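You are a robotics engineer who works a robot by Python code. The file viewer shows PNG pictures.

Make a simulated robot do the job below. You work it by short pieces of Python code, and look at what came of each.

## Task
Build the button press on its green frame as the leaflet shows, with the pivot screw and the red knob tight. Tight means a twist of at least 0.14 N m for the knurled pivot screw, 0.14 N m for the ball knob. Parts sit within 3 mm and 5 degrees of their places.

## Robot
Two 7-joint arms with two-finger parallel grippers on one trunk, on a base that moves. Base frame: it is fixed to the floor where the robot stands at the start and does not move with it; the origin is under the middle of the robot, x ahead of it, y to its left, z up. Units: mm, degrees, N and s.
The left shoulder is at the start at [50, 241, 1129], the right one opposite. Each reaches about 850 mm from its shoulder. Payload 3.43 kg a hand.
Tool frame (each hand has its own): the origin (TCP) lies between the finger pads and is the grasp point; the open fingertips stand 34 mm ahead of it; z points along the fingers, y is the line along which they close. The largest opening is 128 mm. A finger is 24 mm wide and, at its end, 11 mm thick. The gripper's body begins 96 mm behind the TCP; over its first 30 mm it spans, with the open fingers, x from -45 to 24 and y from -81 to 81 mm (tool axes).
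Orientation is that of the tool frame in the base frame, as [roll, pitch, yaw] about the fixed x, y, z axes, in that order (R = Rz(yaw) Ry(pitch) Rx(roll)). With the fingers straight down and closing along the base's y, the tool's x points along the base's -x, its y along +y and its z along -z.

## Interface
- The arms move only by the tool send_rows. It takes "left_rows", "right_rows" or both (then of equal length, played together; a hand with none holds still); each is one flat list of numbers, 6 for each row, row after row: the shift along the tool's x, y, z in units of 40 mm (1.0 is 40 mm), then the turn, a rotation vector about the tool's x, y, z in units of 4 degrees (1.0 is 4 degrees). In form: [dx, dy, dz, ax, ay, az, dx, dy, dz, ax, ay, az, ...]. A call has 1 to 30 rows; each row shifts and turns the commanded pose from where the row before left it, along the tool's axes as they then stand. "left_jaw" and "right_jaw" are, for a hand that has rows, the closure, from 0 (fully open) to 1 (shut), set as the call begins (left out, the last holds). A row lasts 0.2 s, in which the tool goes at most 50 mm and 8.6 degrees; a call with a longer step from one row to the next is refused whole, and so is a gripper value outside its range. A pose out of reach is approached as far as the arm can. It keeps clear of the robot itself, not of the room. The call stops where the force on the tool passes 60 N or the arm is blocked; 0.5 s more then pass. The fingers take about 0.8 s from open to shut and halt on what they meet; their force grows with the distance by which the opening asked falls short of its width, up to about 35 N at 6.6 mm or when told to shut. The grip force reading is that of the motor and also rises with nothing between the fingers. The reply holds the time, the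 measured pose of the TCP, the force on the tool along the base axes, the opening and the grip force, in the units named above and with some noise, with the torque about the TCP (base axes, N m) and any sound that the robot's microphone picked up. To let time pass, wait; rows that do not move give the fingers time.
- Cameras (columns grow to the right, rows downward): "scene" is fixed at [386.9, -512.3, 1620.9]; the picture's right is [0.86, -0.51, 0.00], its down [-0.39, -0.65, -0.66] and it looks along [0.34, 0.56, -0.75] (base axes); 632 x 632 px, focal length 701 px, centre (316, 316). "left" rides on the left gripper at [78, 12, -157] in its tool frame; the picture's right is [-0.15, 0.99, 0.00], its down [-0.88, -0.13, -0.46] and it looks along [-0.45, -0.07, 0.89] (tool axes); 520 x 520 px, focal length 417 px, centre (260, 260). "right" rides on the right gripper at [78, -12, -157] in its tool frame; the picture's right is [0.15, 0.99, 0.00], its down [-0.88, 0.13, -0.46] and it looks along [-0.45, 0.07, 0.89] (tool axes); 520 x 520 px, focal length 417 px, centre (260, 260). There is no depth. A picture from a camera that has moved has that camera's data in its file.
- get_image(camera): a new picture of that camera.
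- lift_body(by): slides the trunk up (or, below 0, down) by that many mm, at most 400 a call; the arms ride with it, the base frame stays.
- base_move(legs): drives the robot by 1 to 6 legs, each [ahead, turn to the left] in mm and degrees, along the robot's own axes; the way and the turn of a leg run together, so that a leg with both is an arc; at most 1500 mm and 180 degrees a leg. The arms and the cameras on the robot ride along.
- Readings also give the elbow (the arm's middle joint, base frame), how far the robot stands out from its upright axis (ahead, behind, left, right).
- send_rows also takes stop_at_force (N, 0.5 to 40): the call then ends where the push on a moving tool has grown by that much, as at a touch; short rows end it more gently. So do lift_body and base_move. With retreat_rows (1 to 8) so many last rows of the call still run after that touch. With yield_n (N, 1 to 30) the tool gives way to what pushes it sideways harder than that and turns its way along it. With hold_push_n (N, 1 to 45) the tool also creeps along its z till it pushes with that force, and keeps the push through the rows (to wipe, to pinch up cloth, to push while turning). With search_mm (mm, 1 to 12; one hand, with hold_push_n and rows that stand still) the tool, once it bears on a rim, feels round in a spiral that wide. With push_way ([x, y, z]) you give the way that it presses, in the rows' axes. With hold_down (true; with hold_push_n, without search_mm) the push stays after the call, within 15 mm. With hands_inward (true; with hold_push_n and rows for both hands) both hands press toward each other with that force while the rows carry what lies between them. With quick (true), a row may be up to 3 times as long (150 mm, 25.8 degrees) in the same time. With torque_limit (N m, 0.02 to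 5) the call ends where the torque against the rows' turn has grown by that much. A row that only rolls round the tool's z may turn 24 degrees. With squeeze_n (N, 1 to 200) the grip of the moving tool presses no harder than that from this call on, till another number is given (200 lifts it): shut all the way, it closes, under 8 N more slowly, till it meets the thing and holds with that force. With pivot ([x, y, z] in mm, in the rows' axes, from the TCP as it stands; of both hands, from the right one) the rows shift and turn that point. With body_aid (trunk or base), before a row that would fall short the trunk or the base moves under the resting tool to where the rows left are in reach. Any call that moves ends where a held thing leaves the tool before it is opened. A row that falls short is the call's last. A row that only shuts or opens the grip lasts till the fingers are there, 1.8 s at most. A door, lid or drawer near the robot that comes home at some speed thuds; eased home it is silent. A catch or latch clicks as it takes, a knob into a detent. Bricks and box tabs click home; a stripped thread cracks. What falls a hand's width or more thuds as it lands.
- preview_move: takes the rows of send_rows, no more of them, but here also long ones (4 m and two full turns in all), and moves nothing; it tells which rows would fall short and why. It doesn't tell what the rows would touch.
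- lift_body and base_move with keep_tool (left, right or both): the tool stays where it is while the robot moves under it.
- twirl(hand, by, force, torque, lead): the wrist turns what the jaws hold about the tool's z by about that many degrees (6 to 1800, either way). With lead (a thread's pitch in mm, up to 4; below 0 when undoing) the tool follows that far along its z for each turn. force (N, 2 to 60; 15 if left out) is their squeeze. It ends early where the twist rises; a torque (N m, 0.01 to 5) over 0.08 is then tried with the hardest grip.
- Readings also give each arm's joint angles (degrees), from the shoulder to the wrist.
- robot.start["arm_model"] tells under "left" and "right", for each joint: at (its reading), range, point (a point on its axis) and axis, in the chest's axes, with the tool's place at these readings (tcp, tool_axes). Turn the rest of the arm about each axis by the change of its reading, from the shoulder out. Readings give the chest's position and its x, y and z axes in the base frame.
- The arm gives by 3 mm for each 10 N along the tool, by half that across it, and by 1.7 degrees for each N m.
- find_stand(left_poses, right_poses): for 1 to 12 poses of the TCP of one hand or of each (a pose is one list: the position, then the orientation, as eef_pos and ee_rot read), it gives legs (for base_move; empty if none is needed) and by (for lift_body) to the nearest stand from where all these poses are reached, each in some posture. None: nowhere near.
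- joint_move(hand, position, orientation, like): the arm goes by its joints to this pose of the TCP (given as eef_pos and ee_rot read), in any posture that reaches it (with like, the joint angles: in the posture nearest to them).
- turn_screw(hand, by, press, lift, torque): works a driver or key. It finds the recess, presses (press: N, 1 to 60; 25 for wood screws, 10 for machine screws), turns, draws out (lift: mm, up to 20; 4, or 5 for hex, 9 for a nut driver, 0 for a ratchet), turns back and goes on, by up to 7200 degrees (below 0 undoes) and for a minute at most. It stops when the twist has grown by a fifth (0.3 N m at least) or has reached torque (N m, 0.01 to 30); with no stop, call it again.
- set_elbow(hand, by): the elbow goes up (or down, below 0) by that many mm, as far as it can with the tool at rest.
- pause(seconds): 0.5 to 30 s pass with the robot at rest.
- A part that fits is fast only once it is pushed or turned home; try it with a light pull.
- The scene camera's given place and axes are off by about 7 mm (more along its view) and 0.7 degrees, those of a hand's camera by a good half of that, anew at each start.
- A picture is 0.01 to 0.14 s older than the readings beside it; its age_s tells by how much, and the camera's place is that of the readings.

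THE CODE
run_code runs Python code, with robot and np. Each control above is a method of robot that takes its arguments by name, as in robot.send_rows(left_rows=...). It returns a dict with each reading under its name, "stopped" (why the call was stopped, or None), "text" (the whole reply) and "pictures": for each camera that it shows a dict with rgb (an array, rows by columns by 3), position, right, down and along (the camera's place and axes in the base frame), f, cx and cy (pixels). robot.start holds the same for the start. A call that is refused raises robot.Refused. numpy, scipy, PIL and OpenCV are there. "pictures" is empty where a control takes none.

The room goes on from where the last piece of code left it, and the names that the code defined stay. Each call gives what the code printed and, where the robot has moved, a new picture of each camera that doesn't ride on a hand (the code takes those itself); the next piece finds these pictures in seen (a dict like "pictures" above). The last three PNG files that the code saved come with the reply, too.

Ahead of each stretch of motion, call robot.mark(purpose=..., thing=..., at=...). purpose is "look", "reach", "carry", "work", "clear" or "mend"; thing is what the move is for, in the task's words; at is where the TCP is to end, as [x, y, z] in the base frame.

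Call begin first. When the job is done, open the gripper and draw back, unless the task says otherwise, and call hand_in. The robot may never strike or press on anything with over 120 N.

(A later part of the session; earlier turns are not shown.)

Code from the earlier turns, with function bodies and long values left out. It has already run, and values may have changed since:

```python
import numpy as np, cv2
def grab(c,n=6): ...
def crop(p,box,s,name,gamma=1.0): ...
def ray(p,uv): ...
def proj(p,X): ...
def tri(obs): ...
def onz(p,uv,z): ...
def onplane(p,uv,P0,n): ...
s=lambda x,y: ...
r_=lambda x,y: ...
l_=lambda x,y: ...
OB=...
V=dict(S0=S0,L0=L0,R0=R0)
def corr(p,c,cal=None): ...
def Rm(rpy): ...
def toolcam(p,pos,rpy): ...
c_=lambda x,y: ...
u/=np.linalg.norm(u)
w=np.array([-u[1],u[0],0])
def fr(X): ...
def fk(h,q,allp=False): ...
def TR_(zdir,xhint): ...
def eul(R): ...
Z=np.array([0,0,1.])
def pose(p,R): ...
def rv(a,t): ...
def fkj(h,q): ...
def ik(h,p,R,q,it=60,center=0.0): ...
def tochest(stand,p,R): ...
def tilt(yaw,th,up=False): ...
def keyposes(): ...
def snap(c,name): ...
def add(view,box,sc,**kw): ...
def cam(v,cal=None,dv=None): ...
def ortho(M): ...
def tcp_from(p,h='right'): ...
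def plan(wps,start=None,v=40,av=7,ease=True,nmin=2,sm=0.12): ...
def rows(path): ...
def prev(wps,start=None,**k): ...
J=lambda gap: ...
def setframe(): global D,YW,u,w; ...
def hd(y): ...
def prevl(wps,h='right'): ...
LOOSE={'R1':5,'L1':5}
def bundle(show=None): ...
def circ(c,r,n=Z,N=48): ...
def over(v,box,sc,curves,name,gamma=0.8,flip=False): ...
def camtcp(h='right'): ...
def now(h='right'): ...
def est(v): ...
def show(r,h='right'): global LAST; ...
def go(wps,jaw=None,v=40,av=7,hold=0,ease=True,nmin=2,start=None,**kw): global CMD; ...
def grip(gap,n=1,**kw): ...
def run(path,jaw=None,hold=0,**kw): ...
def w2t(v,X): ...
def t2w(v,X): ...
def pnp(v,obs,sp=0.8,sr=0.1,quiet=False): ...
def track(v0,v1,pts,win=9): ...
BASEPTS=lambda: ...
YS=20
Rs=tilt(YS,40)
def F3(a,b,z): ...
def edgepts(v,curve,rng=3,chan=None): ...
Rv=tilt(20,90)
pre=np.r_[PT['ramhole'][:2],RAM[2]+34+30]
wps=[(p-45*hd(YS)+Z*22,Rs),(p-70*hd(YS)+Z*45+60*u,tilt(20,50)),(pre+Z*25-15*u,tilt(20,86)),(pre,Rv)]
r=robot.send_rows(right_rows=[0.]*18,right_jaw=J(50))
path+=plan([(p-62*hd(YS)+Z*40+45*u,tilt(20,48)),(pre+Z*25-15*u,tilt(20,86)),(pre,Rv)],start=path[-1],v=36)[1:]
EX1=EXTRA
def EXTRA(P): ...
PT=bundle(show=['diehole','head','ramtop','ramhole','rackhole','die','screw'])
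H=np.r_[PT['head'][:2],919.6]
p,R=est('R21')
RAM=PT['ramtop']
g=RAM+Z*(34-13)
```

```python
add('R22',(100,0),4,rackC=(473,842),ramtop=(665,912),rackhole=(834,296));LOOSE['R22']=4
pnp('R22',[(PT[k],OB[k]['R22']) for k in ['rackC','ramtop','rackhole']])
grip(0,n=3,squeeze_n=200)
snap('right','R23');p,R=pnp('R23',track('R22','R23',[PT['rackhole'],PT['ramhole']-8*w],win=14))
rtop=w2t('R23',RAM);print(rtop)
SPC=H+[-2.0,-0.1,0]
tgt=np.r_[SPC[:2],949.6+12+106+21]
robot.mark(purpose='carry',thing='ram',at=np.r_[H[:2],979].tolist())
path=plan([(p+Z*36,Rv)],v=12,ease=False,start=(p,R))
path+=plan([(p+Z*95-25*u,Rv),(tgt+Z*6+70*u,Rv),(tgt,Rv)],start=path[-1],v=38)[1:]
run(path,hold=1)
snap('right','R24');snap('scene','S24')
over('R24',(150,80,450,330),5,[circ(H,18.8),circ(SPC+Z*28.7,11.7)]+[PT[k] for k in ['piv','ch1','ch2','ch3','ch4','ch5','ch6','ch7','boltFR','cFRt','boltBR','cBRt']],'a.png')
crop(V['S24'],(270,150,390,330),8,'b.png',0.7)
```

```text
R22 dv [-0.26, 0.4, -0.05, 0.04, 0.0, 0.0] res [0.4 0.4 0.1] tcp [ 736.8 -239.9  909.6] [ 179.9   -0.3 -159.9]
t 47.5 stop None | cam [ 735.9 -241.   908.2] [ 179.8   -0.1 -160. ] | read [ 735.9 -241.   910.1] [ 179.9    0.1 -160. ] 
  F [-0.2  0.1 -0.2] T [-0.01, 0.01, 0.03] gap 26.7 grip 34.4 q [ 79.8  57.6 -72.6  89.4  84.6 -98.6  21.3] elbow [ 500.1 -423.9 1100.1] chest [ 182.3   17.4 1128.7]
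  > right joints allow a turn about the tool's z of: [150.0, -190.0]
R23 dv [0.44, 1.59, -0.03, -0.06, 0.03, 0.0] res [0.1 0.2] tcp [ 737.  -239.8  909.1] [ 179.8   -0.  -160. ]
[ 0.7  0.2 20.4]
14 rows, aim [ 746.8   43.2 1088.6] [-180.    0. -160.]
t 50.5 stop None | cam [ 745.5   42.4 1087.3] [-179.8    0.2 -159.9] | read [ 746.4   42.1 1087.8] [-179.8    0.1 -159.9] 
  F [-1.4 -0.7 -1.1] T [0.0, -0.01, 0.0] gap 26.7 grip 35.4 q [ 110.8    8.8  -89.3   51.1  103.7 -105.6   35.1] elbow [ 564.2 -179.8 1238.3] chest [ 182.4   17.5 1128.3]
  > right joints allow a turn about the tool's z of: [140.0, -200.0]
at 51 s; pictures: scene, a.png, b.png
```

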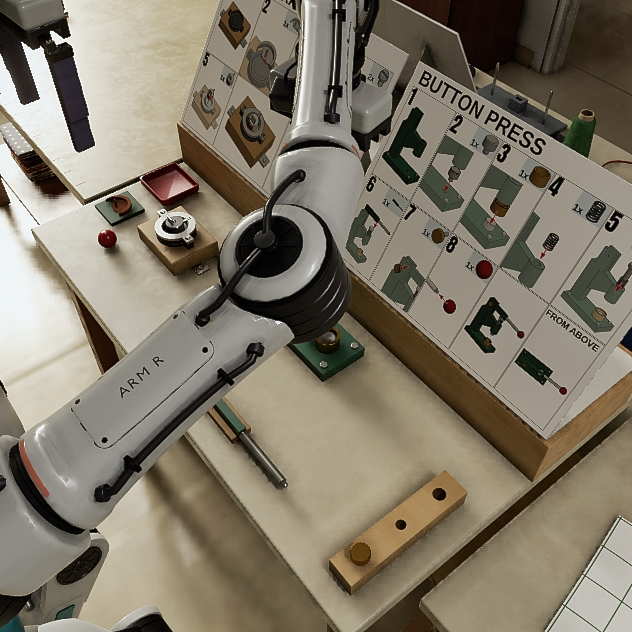

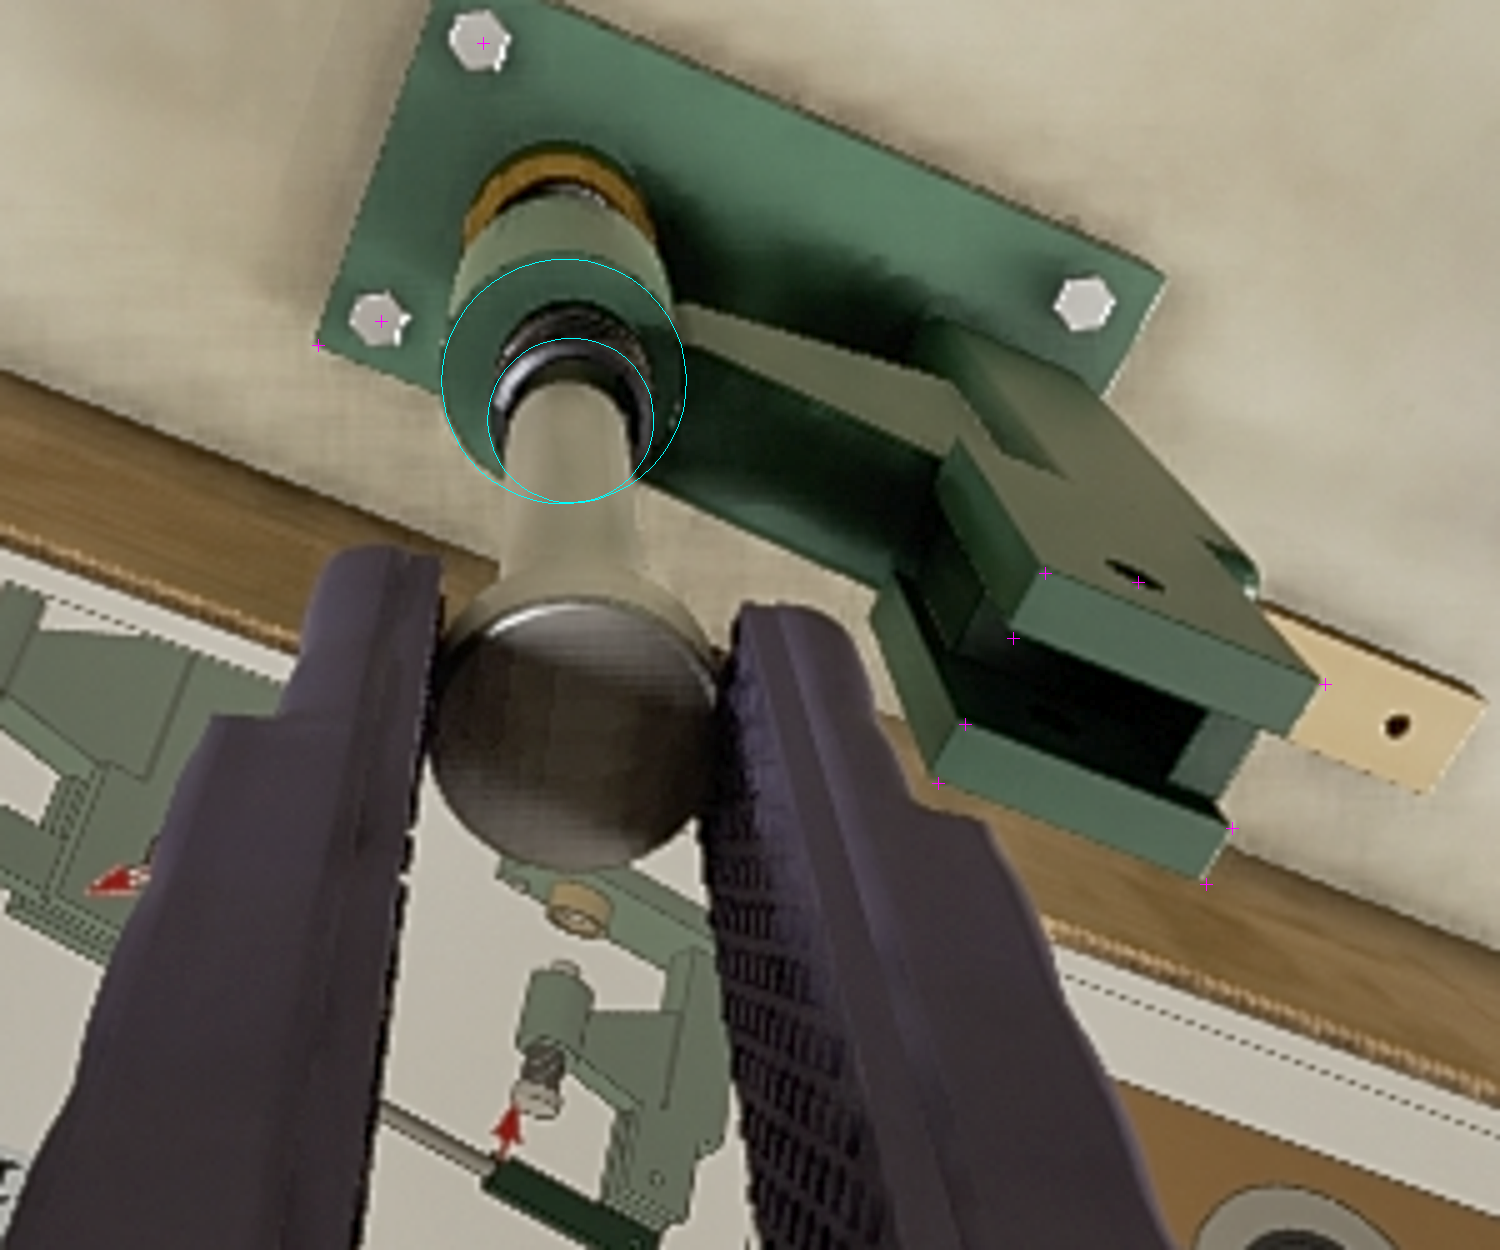

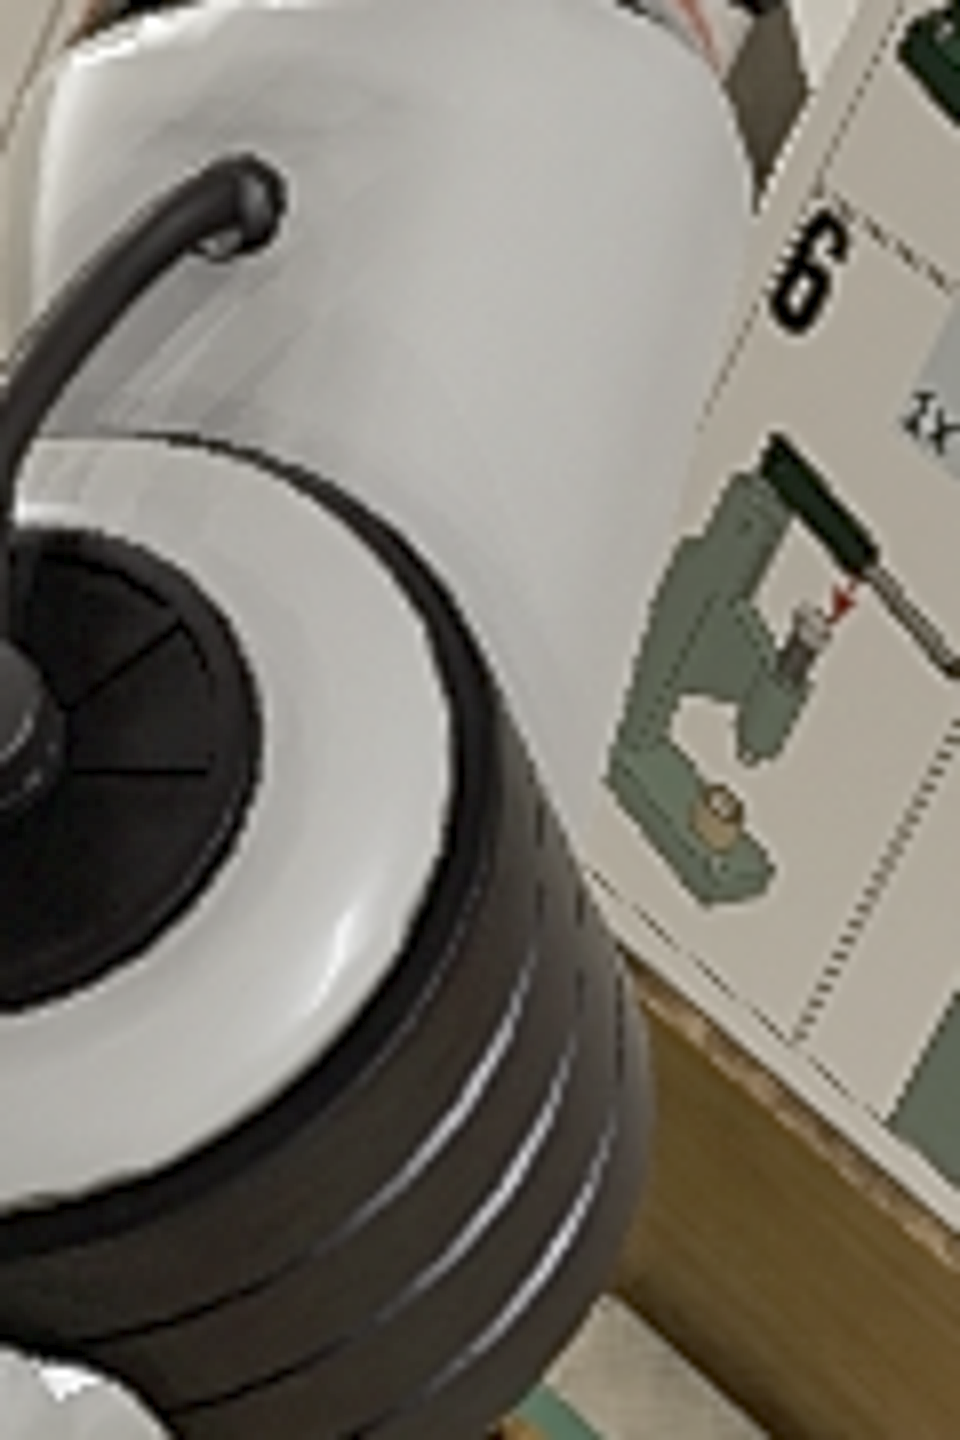

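```python
add('R24',(150,80),5,boltFR=(479,40),boltBR=(379,318),boltFL=(1085,303),cBRt=(314,343),cFLt=(1166,276),ch2=(1041,566),ch3=(1009,625),ch6=(962,717),ch5=(934,776),ch4=(1201,878),ch7=(1228,822),ch1=(1323,679),piv=(1135,574),bh1=(1398,726),stop1=(1207,708),stop2=(1168,777))
add('R1',(185,205),8,stop1=(903,1072),stop2=(890,1114))
add('S0',(255,195),11,stop2=(393,248))
LOOSE['R24']=4
PT=bundle(show=['diehole','head','piv','ch1','ch2','ch3','ch4','ch5','ch6','ch7','stop1','stop2']);setframe()
for k in ['head','piv','ch1','ch2','ch3','ch4','ch5','ch6','ch7','stop1','stop2']:print(k,fr(PT[k]))
H=np.r_[PT['head'][:2],919.6]
p,R=est('R24');print(p,eul(R))
top=t2w('R24',rtop);print(top)
over('R24',(225,120,305,270),10,[circ(H-Z,18.8),circ(SPC+Z*28.7,11.7),circ(SPC+Z*1.3,11.7),circ(top,13.5),circ(top-Z*104,8)],'a.png',gamma=0.6)
crop(V['R24'],(230,120,300,190),20,'b.png',0.6)
```

```text
scene [0.34, 0.06, 10.98, 0.14, 0.53, 0.35]
left [-0.95, -1.93, 0.51, -0.05, -0.29, -0.01]
right [-2.62, 2.04, 5.53, -0.3, 0.18, -0.19]
sd right [0.31, 0.57, 0.74, 0.08, 0.07, 0.06] tip [-0.3  0.2 -1.3] cost 121.0 625 known [array([1.2, 0.1]), array([-0.2, -0.9])]
R16 [-0.29, 0.1, 0.24, -0.01, -0.02, 0.01]
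R21 [-0.15, 0.39, -0.09, -0.11, -0.03, -0.01]
R22 [-0.19, 0.17, 0.01, 0.03, -0.01, 0.0]
R24 [0.38, 0.62, -0.01, -0.0, 0.02, 0.07]
diehole [748.7  43.1 799.4] sd [0.6 0.5 0.6] e [0.3 0.3 0.2 0.1 0.3]
head [748.6  43.1 918.9] sd [0.6 0.5 0.8] e [0.3 0.5 0. ]
piv [723.3 117.1 972.3] sd [0.6 0.5 0.8] e [0.1 0.1 0.1 0.1]
ch1 [720.7 140.4 987.7] sd [0.6 0.6 0.8] e [0.2 0.5 0.  0.2]
ch2 [725.7  99.7 987.8] sd [0.5 0.5 0.8] e [0.4 0.1 0.2 0.1]
ch3 [734.3 100.7 987.8] sd [0.6 0.5 0.8] e [0.6 0.  0.1 0.3]
ch4 [751.7 144.3 987.7] sd [0.6 0.6 0.8] e [0.1 0.4 0.1]
ch5 [756.5 104.  987.8] sd [0.6 0.5 0.8] e [0.1 0.2 0. ]
ch6 [747.7 102.4 987.8] sd [0.6 0.5 0.8] e [0.1 0.1 0.1]
ch7 [743.1 142.3 987.7] sd [0.6 0.6 0.9] e [0.3 0.1 0.1]
stop1 [731.3 129.9 988. ] sd [0.8 1.3 2.4] e [0.3 1. ]
stop2 [743.2 134.3 981.6] sd [0.7 0.7 1.1] e [0.1 0.1 0.5]
head [ -0.   -0.1 918.9]
piv [-76.4 -16.6 972.3]
ch1 [-99.9 -16.5 987.7]
ch2 [-58.9 -16.3 987.8]
ch3 [-58.8  -7.6 987.8]
ch4 [-100.1   14.7  987.7]
ch5 [-59.5  14.8 987.8]
ch6 [-59.    5.9 987.8]
ch7 [-99.1   6.  987.7]
stop1 [-88.2  -7.2 988. ]
stop2 [-91.2   5.2 981.6]
[ 745.8   43.1 1087.6] [-179.8    0.2 -160. ]
[ 745.1   43.  1067.1]
at 51 s; pictures: a.png, b.png
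```

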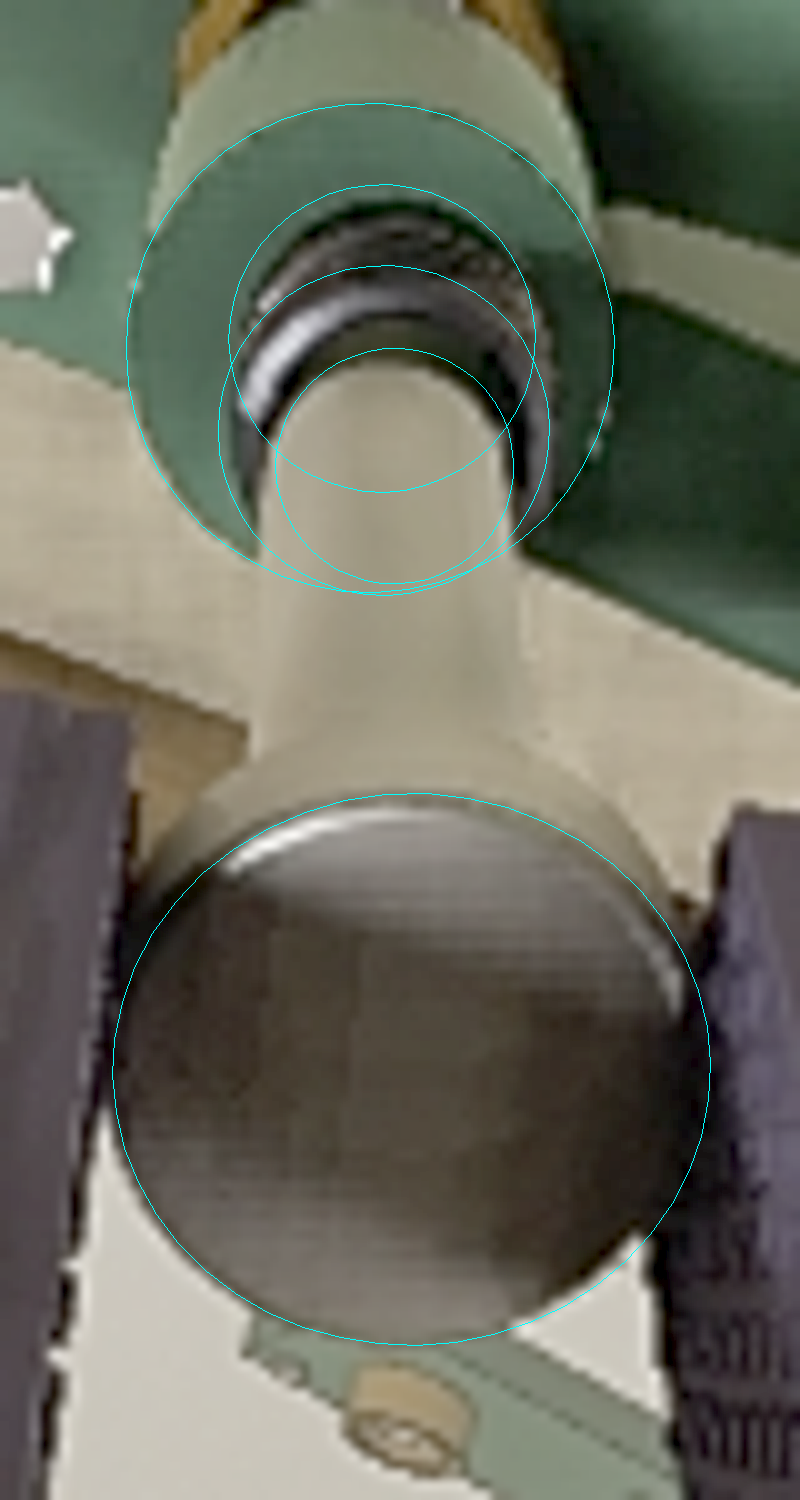

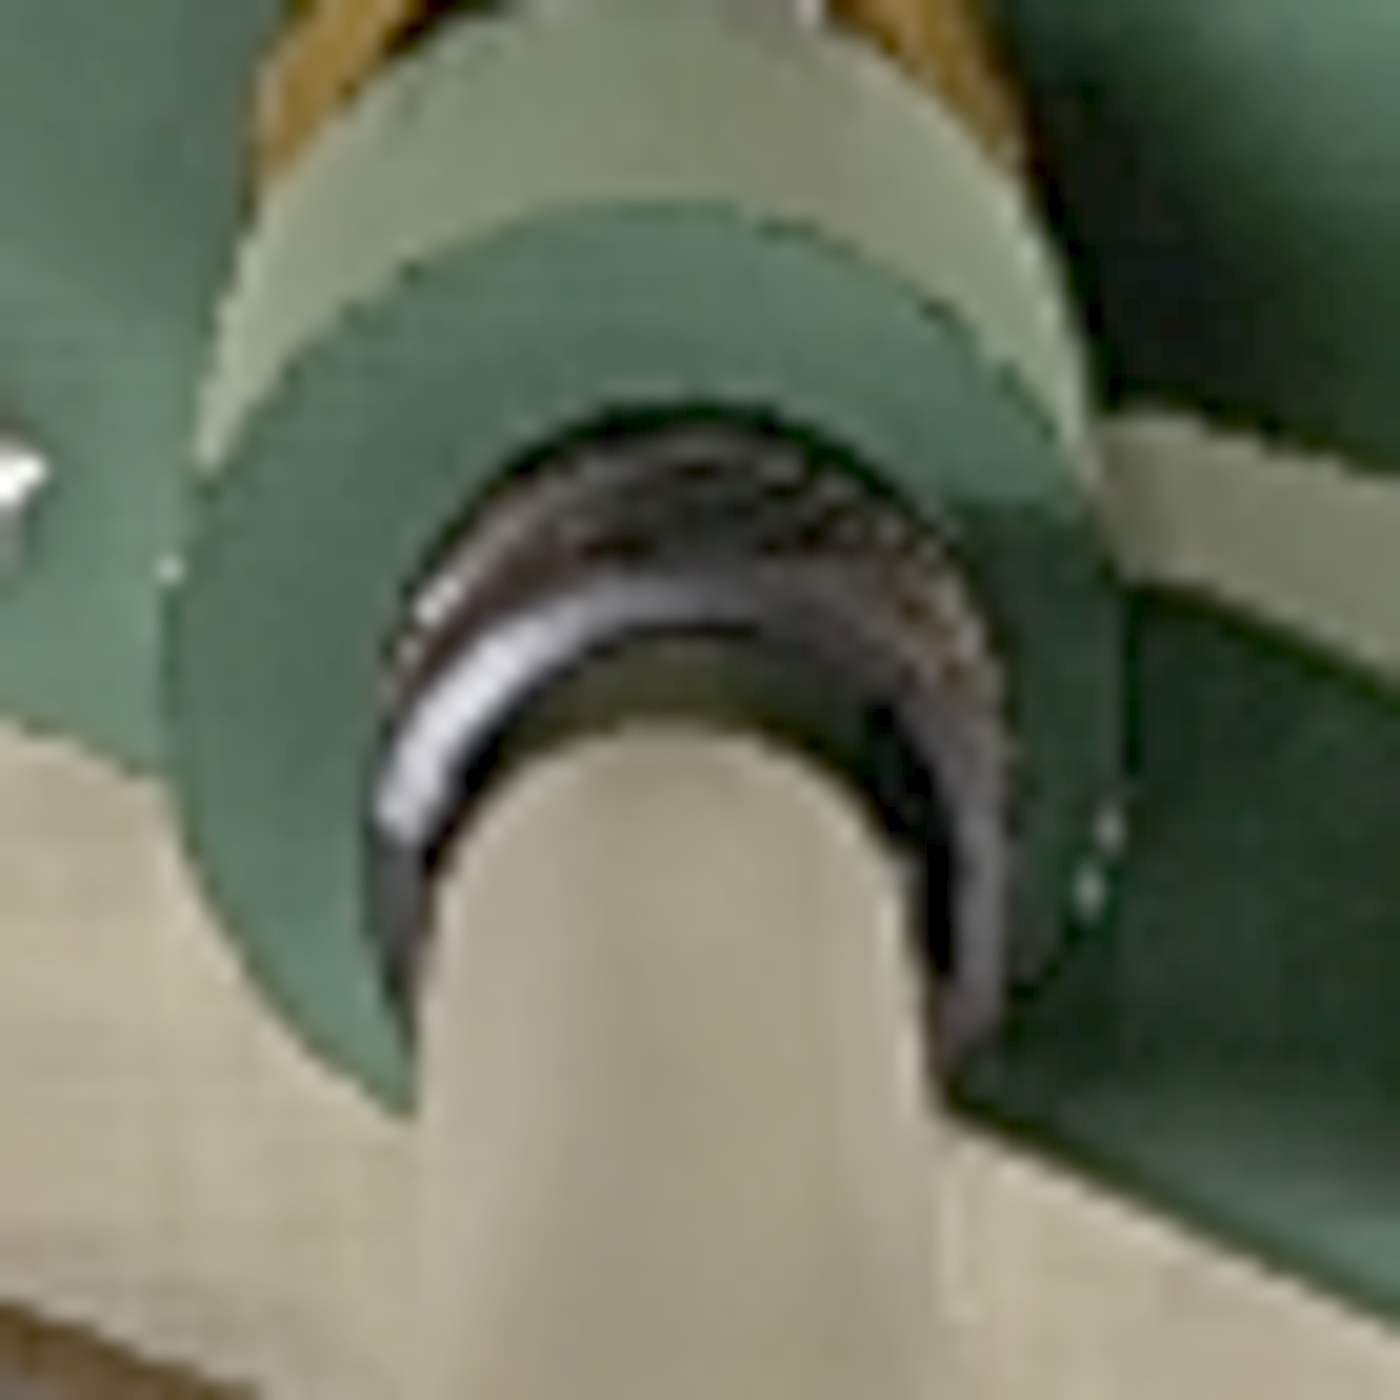

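```python
SPC=H+[-1.3,1.2,0]
rtip=w2t('R24',top-Z*100-0.8*hd(110))
aim=SPC+0.3*(H-SPC)
tip=t2w('R24',rtip);e=aim-tip;e[2]=-12.5;print(e)
go([(p+e,R)],v=6,start=(p,R),hold=1)
snap('right','R25')
TOPPTS=lambda:[PT[k] for k in ['boltFR','boltBR','boltFL','cBRt','cFLt','ch2','ch5','ch4','ch1','ch7','bh1']]
pnp('R25',track('R24','R25',TOPPTS()))
tip=t2w('R25',rtip);print(tip,aim)
over('R25',(230,125,300,195),20,[circ(H-Z,18.8),circ(SPC+Z*28.7,11.7),circ(tip,8)],'a.png',gamma=0.6)
```

```text
[  2.3   1.7 -12.5]
aim [ 748.1   44.8 1075.1] [-179.8    0.2 -160. ]
t 51.4 stop None | cam [ 747.9   43.1 1075.3] [-179.8    0.2 -160. ] | read [ 748.5   43.6 1076.3] [-179.8    0.1 -159.9] 
  F [ 0.4  0.2 -1.4] T [-0.01, 0.01, 0.02] gap 26.7 grip 34.7 q [ 109.5    9.1  -89.5   52.   103.  -104.5   35.4] elbow [ 566.3 -183.9 1232.9] chest [ 182.5   17.4 1128.3]
  > right joints allow a turn about the tool's z of: [140.0, -200.0]
R25 dv [0.34, 0.53, 0.16, -0.01, 0.06, -0.02] res [0.3 0.3 0.1 0.1 0.2 0.2 0.8 0.2 0.2 0.2] tcp [ 748.1   43.8 1075.4] [-179.9    0.2 -160. ]
[747.7  43.1 955. ] [747.7  44.  919.6]
at 51 s; pictures: scene, a.png
```

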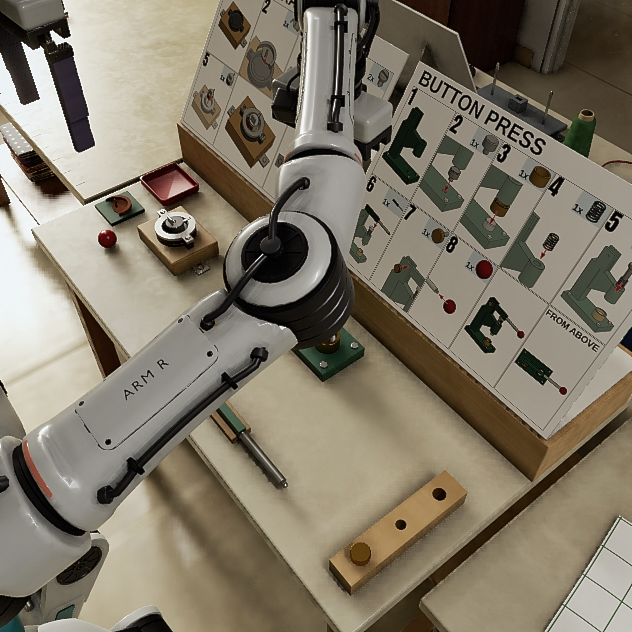

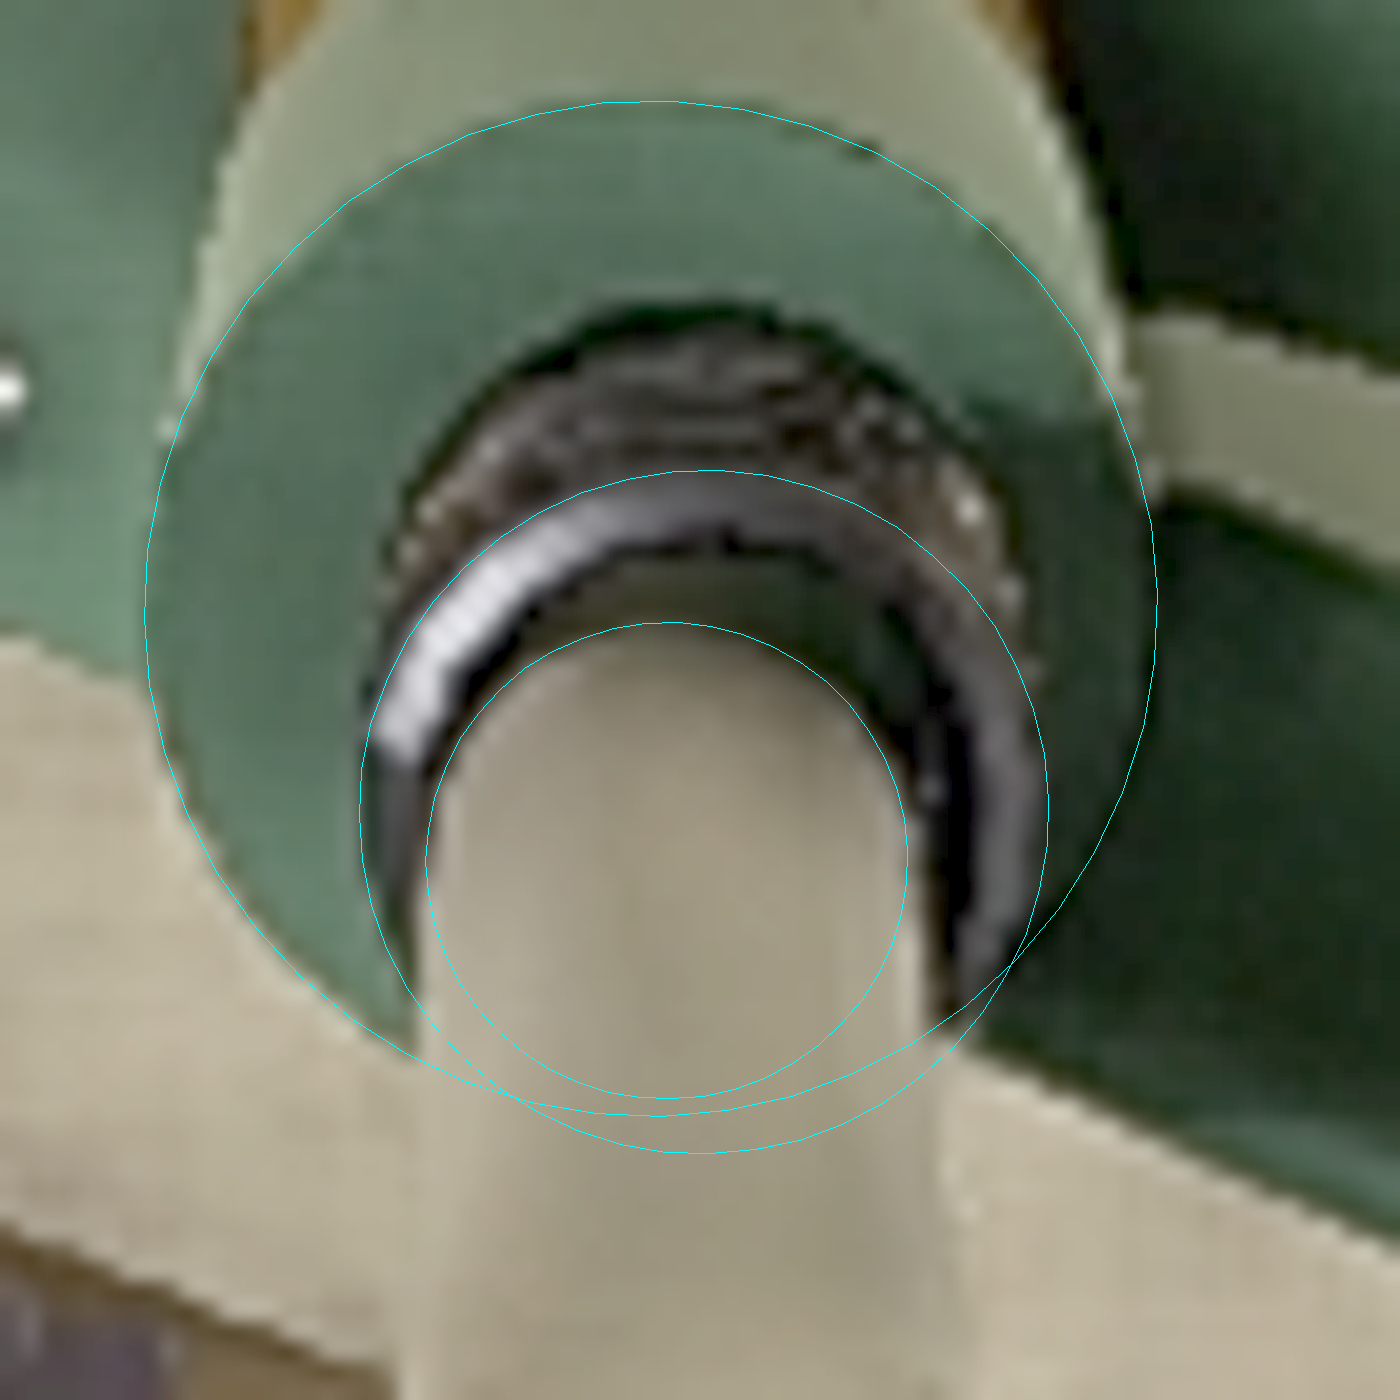

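```python
p,R=est('R25')
def at(xy,z): return (p+np.r_[xy[:2],z]-tip,R)
a1=SPC+[0.1,0.1,0];a2=H+[0,0.2,0]
path=[(p,R),at(a1,954),at(a1,952),at(a1,949),at(a1,945),at(a1,940),at(a1,935),at((a1+a2)/2,930),at(a2,926),at(a2,923)]
run(path,stop_at_force=3)
snap('right','R26');pnp('R26',track('R25','R26',TOPPTS()))
tip=t2w('R26',rtip);print(tip,H)
over('R26',(225,140,305,220),16,[circ(H-Z,18.8),circ(SPC+Z*28.7,11.7),circ(tip,8)],'a.png',gamma=0.6)
```

```text
9 rows, aim [ 749.    44.1 1043.4] [-179.9    0.2 -160. ]
t 53.7 stop None | cam [ 749.8   43.  1042.4] [-179.8    0.1 -159.9] | read [ 749.6   44.8 1042.7] [-179.9    0.1 -159.9] 
  F [-0.8 -0.4 -1.3] T [-0.02, 0.13, 0.03] gap 26.7 grip 35.1 q [ 106.4   10.9  -89.8   56.2  101.4 -101.5   37.3] elbow [ 571.9 -193.4 1215.5] chest [ 182.3   17.4 1128.3]
  > right joints allow a turn about the tool's z of: [140.0, -210.0]
R26 dv [1.3, 0.15, -1.14, -0.07, 0.0, 0.03] res [0.2 0.2 0.1 0.1 0.4 0.2] tcp [ 748.9   44.1 1043.6] [-179.9    0.1 -159.9]
[748.5  43.3 923.1] [748.6  43.1 919.6]
at 54 s; pictures: scene, a.png
```

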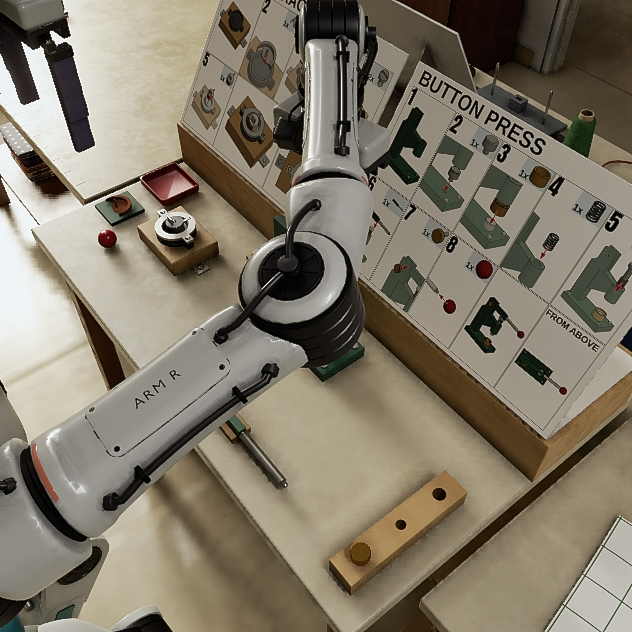

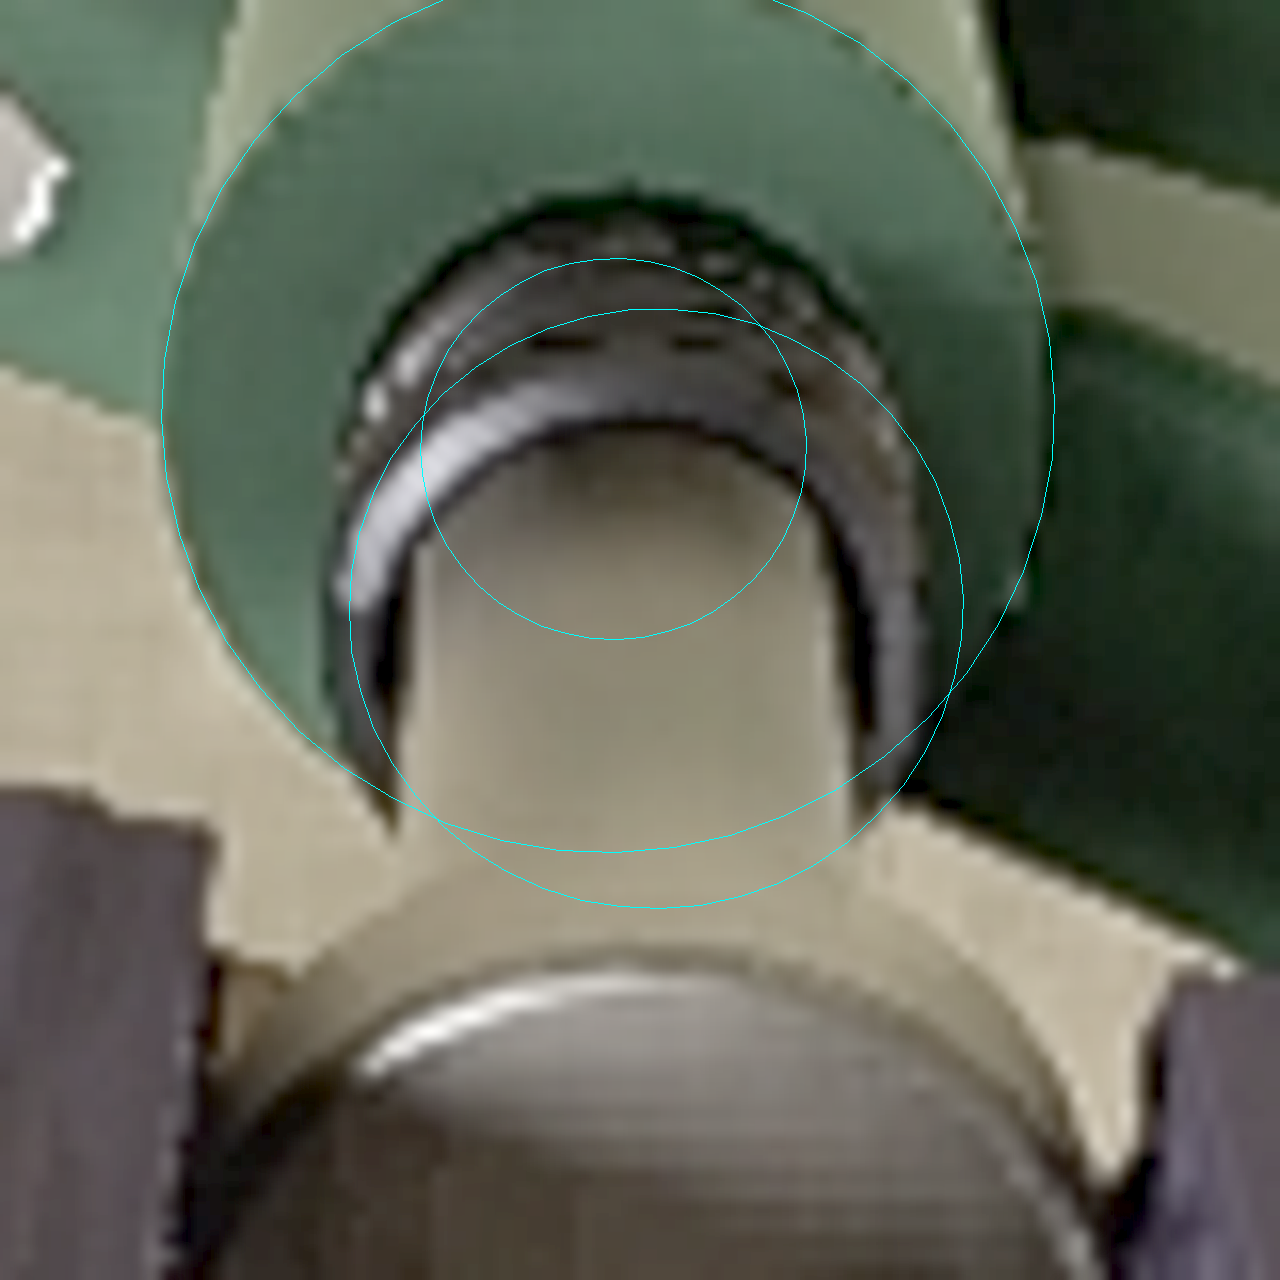

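```python
p,R=est('R26')
path=[(p,R)]+[at(H,z) for z in (921,919,917,914,910,905,900,895,890,885,880,875,870,866,863,861,859,857,855.5)]
run(path,stop_at_force=4)
snap('right','R27');snap('scene','S27');pnp('R27',track('R26','R27',TOPPTS()))
tip=t2w('R27',rtip);print(tip,H)
over('R27',(120,100,460,380),4,[circ(H-Z,18.8)],'a.png',gamma=0.7)
```

```text
19 rows, aim [749.1  43.9 975.9] [-179.9    0.1 -159.9]
t 54.7 stop stopped in row 2 (right hand): the force on the tool changed by as much as was asked; the commanded pose now lies on the row's line, as far along as the tool got | cam [ 749.4   42.2 1042.3] [-179.9    0.1 -160. ] | read [ 749.4   43.6 1041.5] [-179.9    0.1 -159.9] 
  F [-0.2  0.7 -1.5] T [0.02, 0.05, 0.0] gap 26.7 grip 35.0 q [ 106.3   10.9  -89.7   56.1  101.3 -101.6   37.2] elbow [ 573.8 -194.6 1213.2] chest [ 182.4   17.4 1128.3]
  > right joints allow a turn about the tool's z of: [140.0, -210.0]
  > stopped in row 2 (right hand): the force on the tool changed by as much as was asked; the commanded pose now lies on the row's line, as far along as the tool got
R27 dv [1.64, 0.65, -0.16, -0.04, -0.04, -0.0] res [0.1 0.1 0.  0.2 0.  0.4 0.8 0.2 0.4 0.2 0.3] tcp [ 749.2   43.8 1042.8] [-179.9    0.1 -160. ]
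[748.8  43.1 922.4] [748.6  43.1 919.6]
at 55 s; pictures: scene, a.png
```

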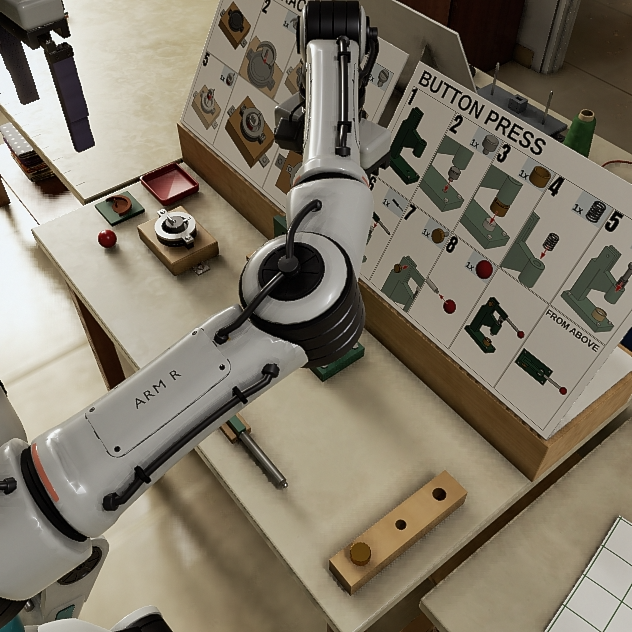

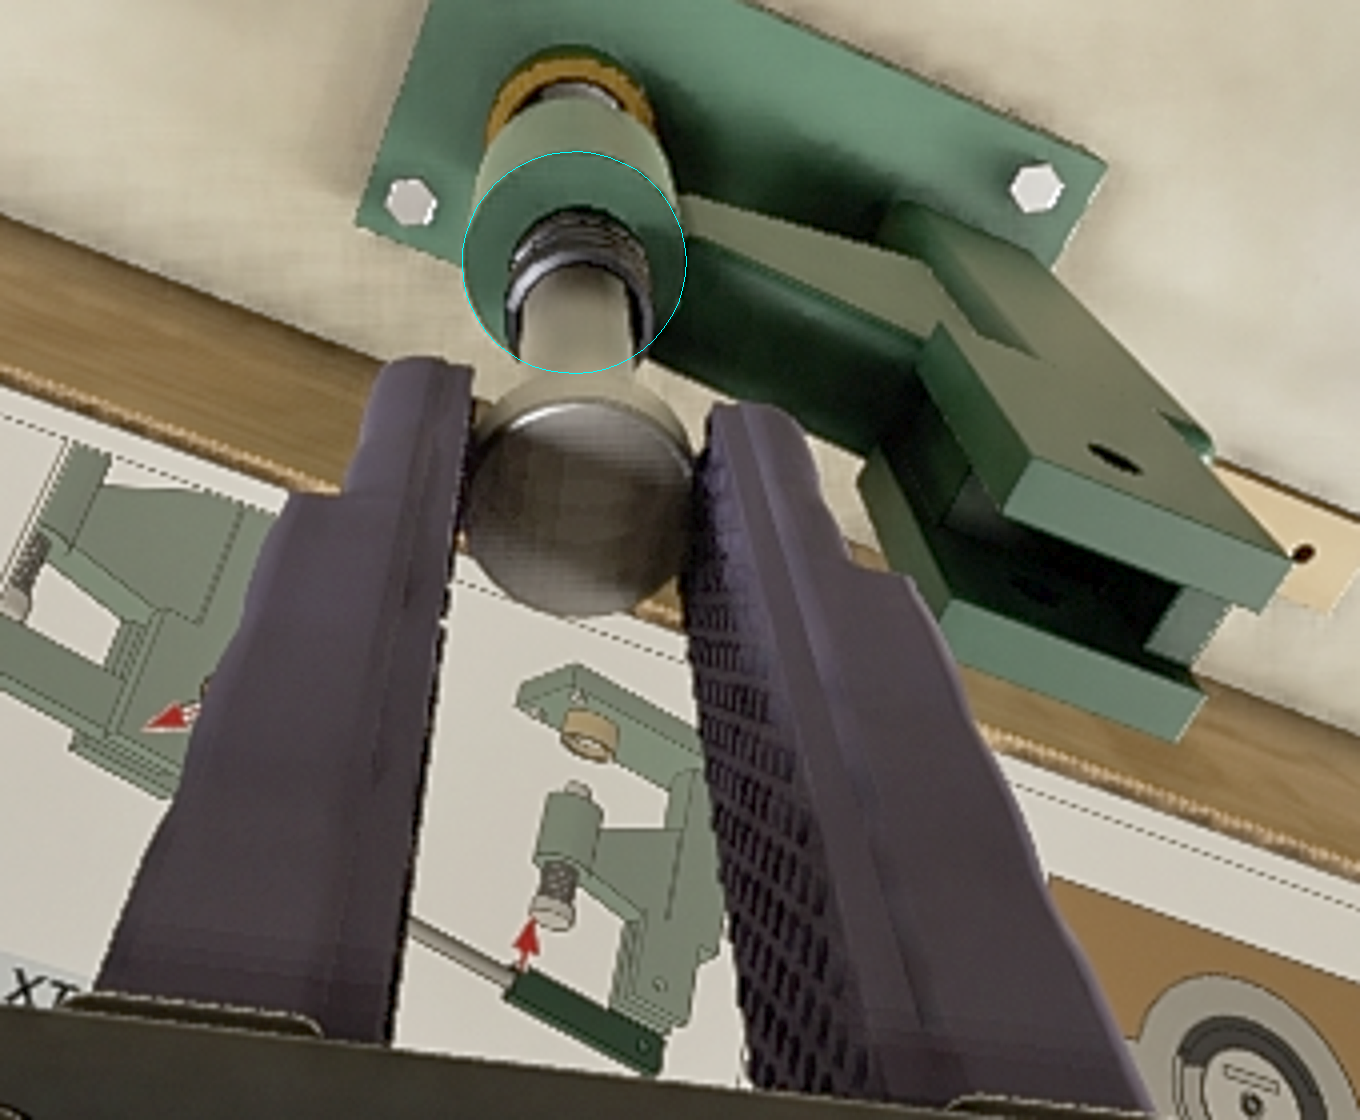

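```python
p,R=est('R27')
e=-1.6*hd(20)-0.1*hd(110)
path=[(p,R),(p+e+Z*0.5,R)]+[(p+e-Z*z,R) for z in (1,3,5,8,12,17,22,27,32,37,42,47,52,56,59,61,63,64.5)]
run(path,stop_at_force=4)
snap('right','R28');snap('scene','S28');print(now()[0])
over('R28',(120,100,460,380),4,[circ(H-Z,18.8)],'a.png',gamma=0.7)
```

```text
19 rows, aim [747.8  43.2 978.3] [-179.9    0.1 -160. ]
t 59.3 stop stopped in row 19 (right hand): the force on the tool changed by as much as was asked; the commanded pose now lies on the row's line, as far along as the tool got | cam [748.1  43.2 980.8] [-179.9    0.2 -159.9] | read [747.8  42.7 979.6] [-179.9    0.2 -159.9] 
  F [1.3 0.2 0.2] T [-0.02, -0.02, 0.02] gap 26.7 grip 35.3 q [100.2  13.6 -90.6  62.5  97.7 -96.   40.1] elbow [ 580.1 -207.1 1183.8] chest [ 182.2   17.4 1128.3]
  > right joints allow a turn about the tool's z of: [130.0, -210.0]
  > stopped in row 19 (right hand): the force on the tool changed by as much as was asked; the commanded pose now lies on the row's line, as far along as the tool got
[747.9  42.9 980.2]
at 59 s; pictures: scene, a.png
```

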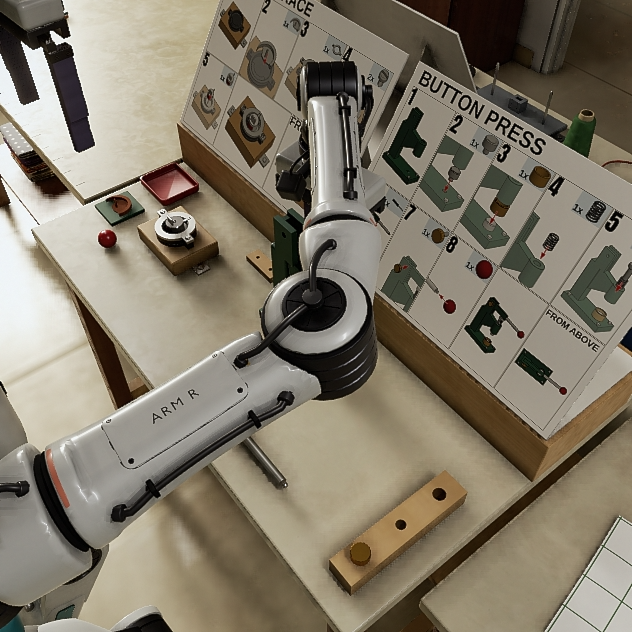

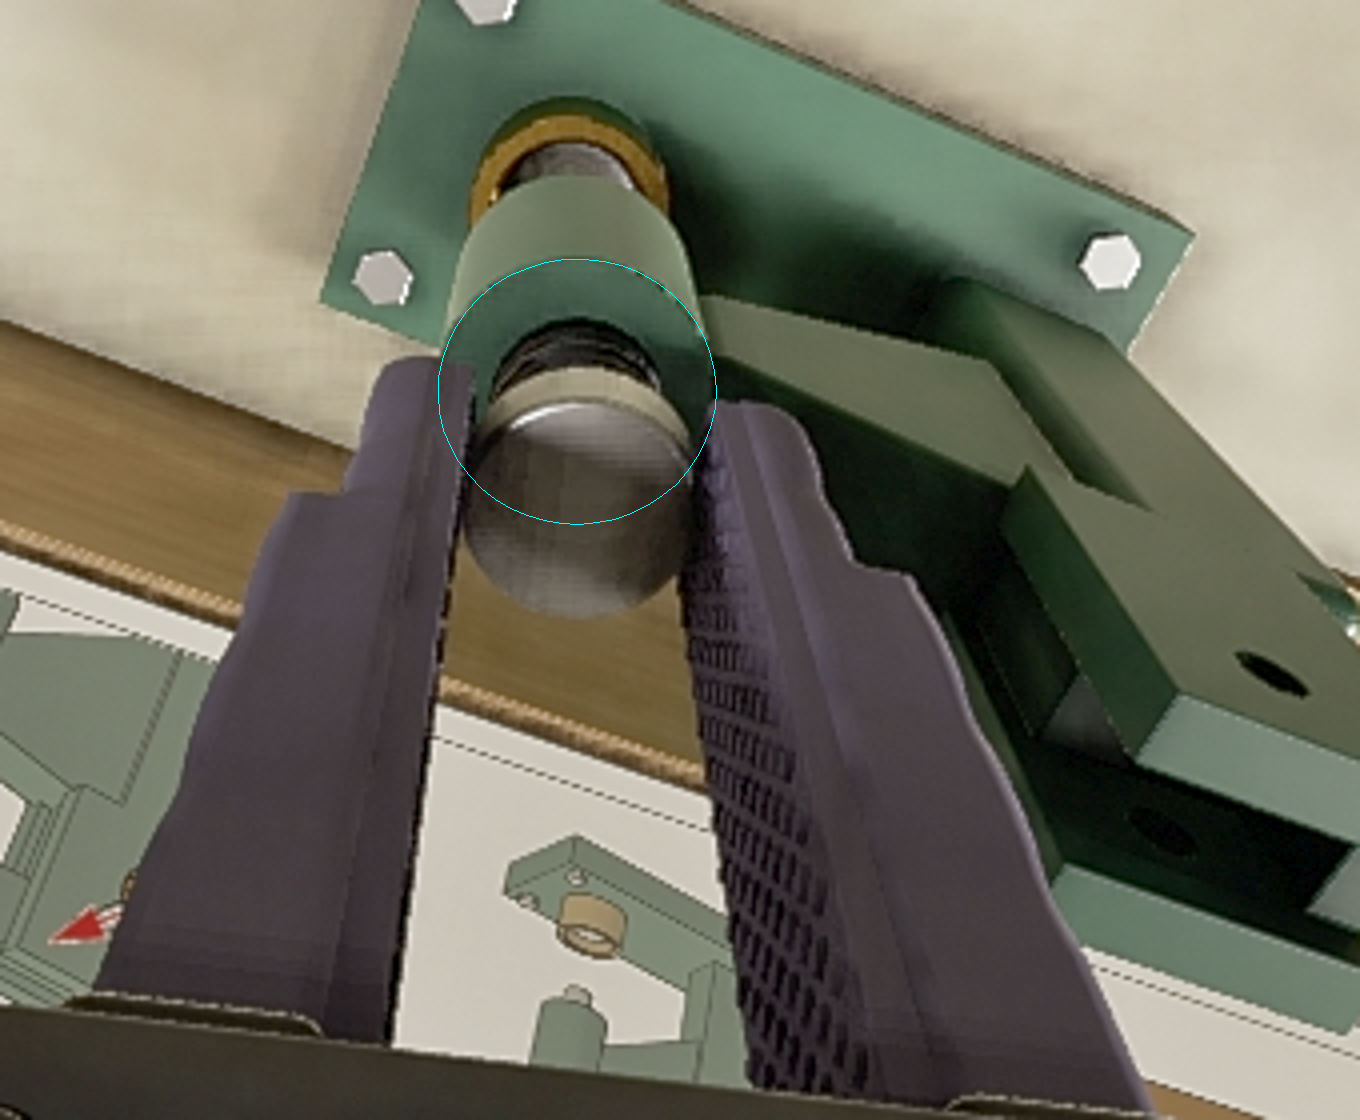

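```python
for k in ['lev1','lev2','lev3','lev4','levtip']:print(k,PT[k],fr(PT[k]))
LC=(PT['lev1']+PT['lev2'])/2;ul=(PT['lev3']+PT['lev4'])/2-LC;ul[2]=0;print(np.linalg.norm(ul));ul/=np.linalg.norm(ul);YL=np.degrees(np.arctan2(ul[1],ul[0]));print(YL)
p,R=now()
gl=np.r_[(LC+66*ul)[:2],830]
for yw in (YL,YL+180):
    Rl=tilt(yw,90)
    prevl([(p+Z*35,R),(gl+Z*120,tilt((yw+20)/2,90)),(gl+Z*40,Rl),(gl,Rl),(gl+Z*60,Rl),(F3(-24,0,1045),Rl),(F3(-24,0,1008),Rl)])
crop(V['R8'],(380,0,520,220),6,'a.png',0.7)
crop(V['S0'],(185,365,300,495),10,'b.png',0.7)
```

```text
lev1 [552.9  80.  806. ] [ -59.4 -190.2  806. ]
lev2 [563.6  81.1 808. ] [ -59.2 -179.4  808. ]
lev3 [565.6 -28.5 806.6] [  49.9 -190.2  806.6]
lev4 [576.6 -27.2 807.8] [  49.8 -179.1  807.8]
levtip [ 582.4 -124.3  796. ] [ 147.  -184.7  796. ]
109.15990606622509
-83.21870269316591
every row is in reach
every row is in reach
at 59 s; pictures: scene, a.png, b.png
```

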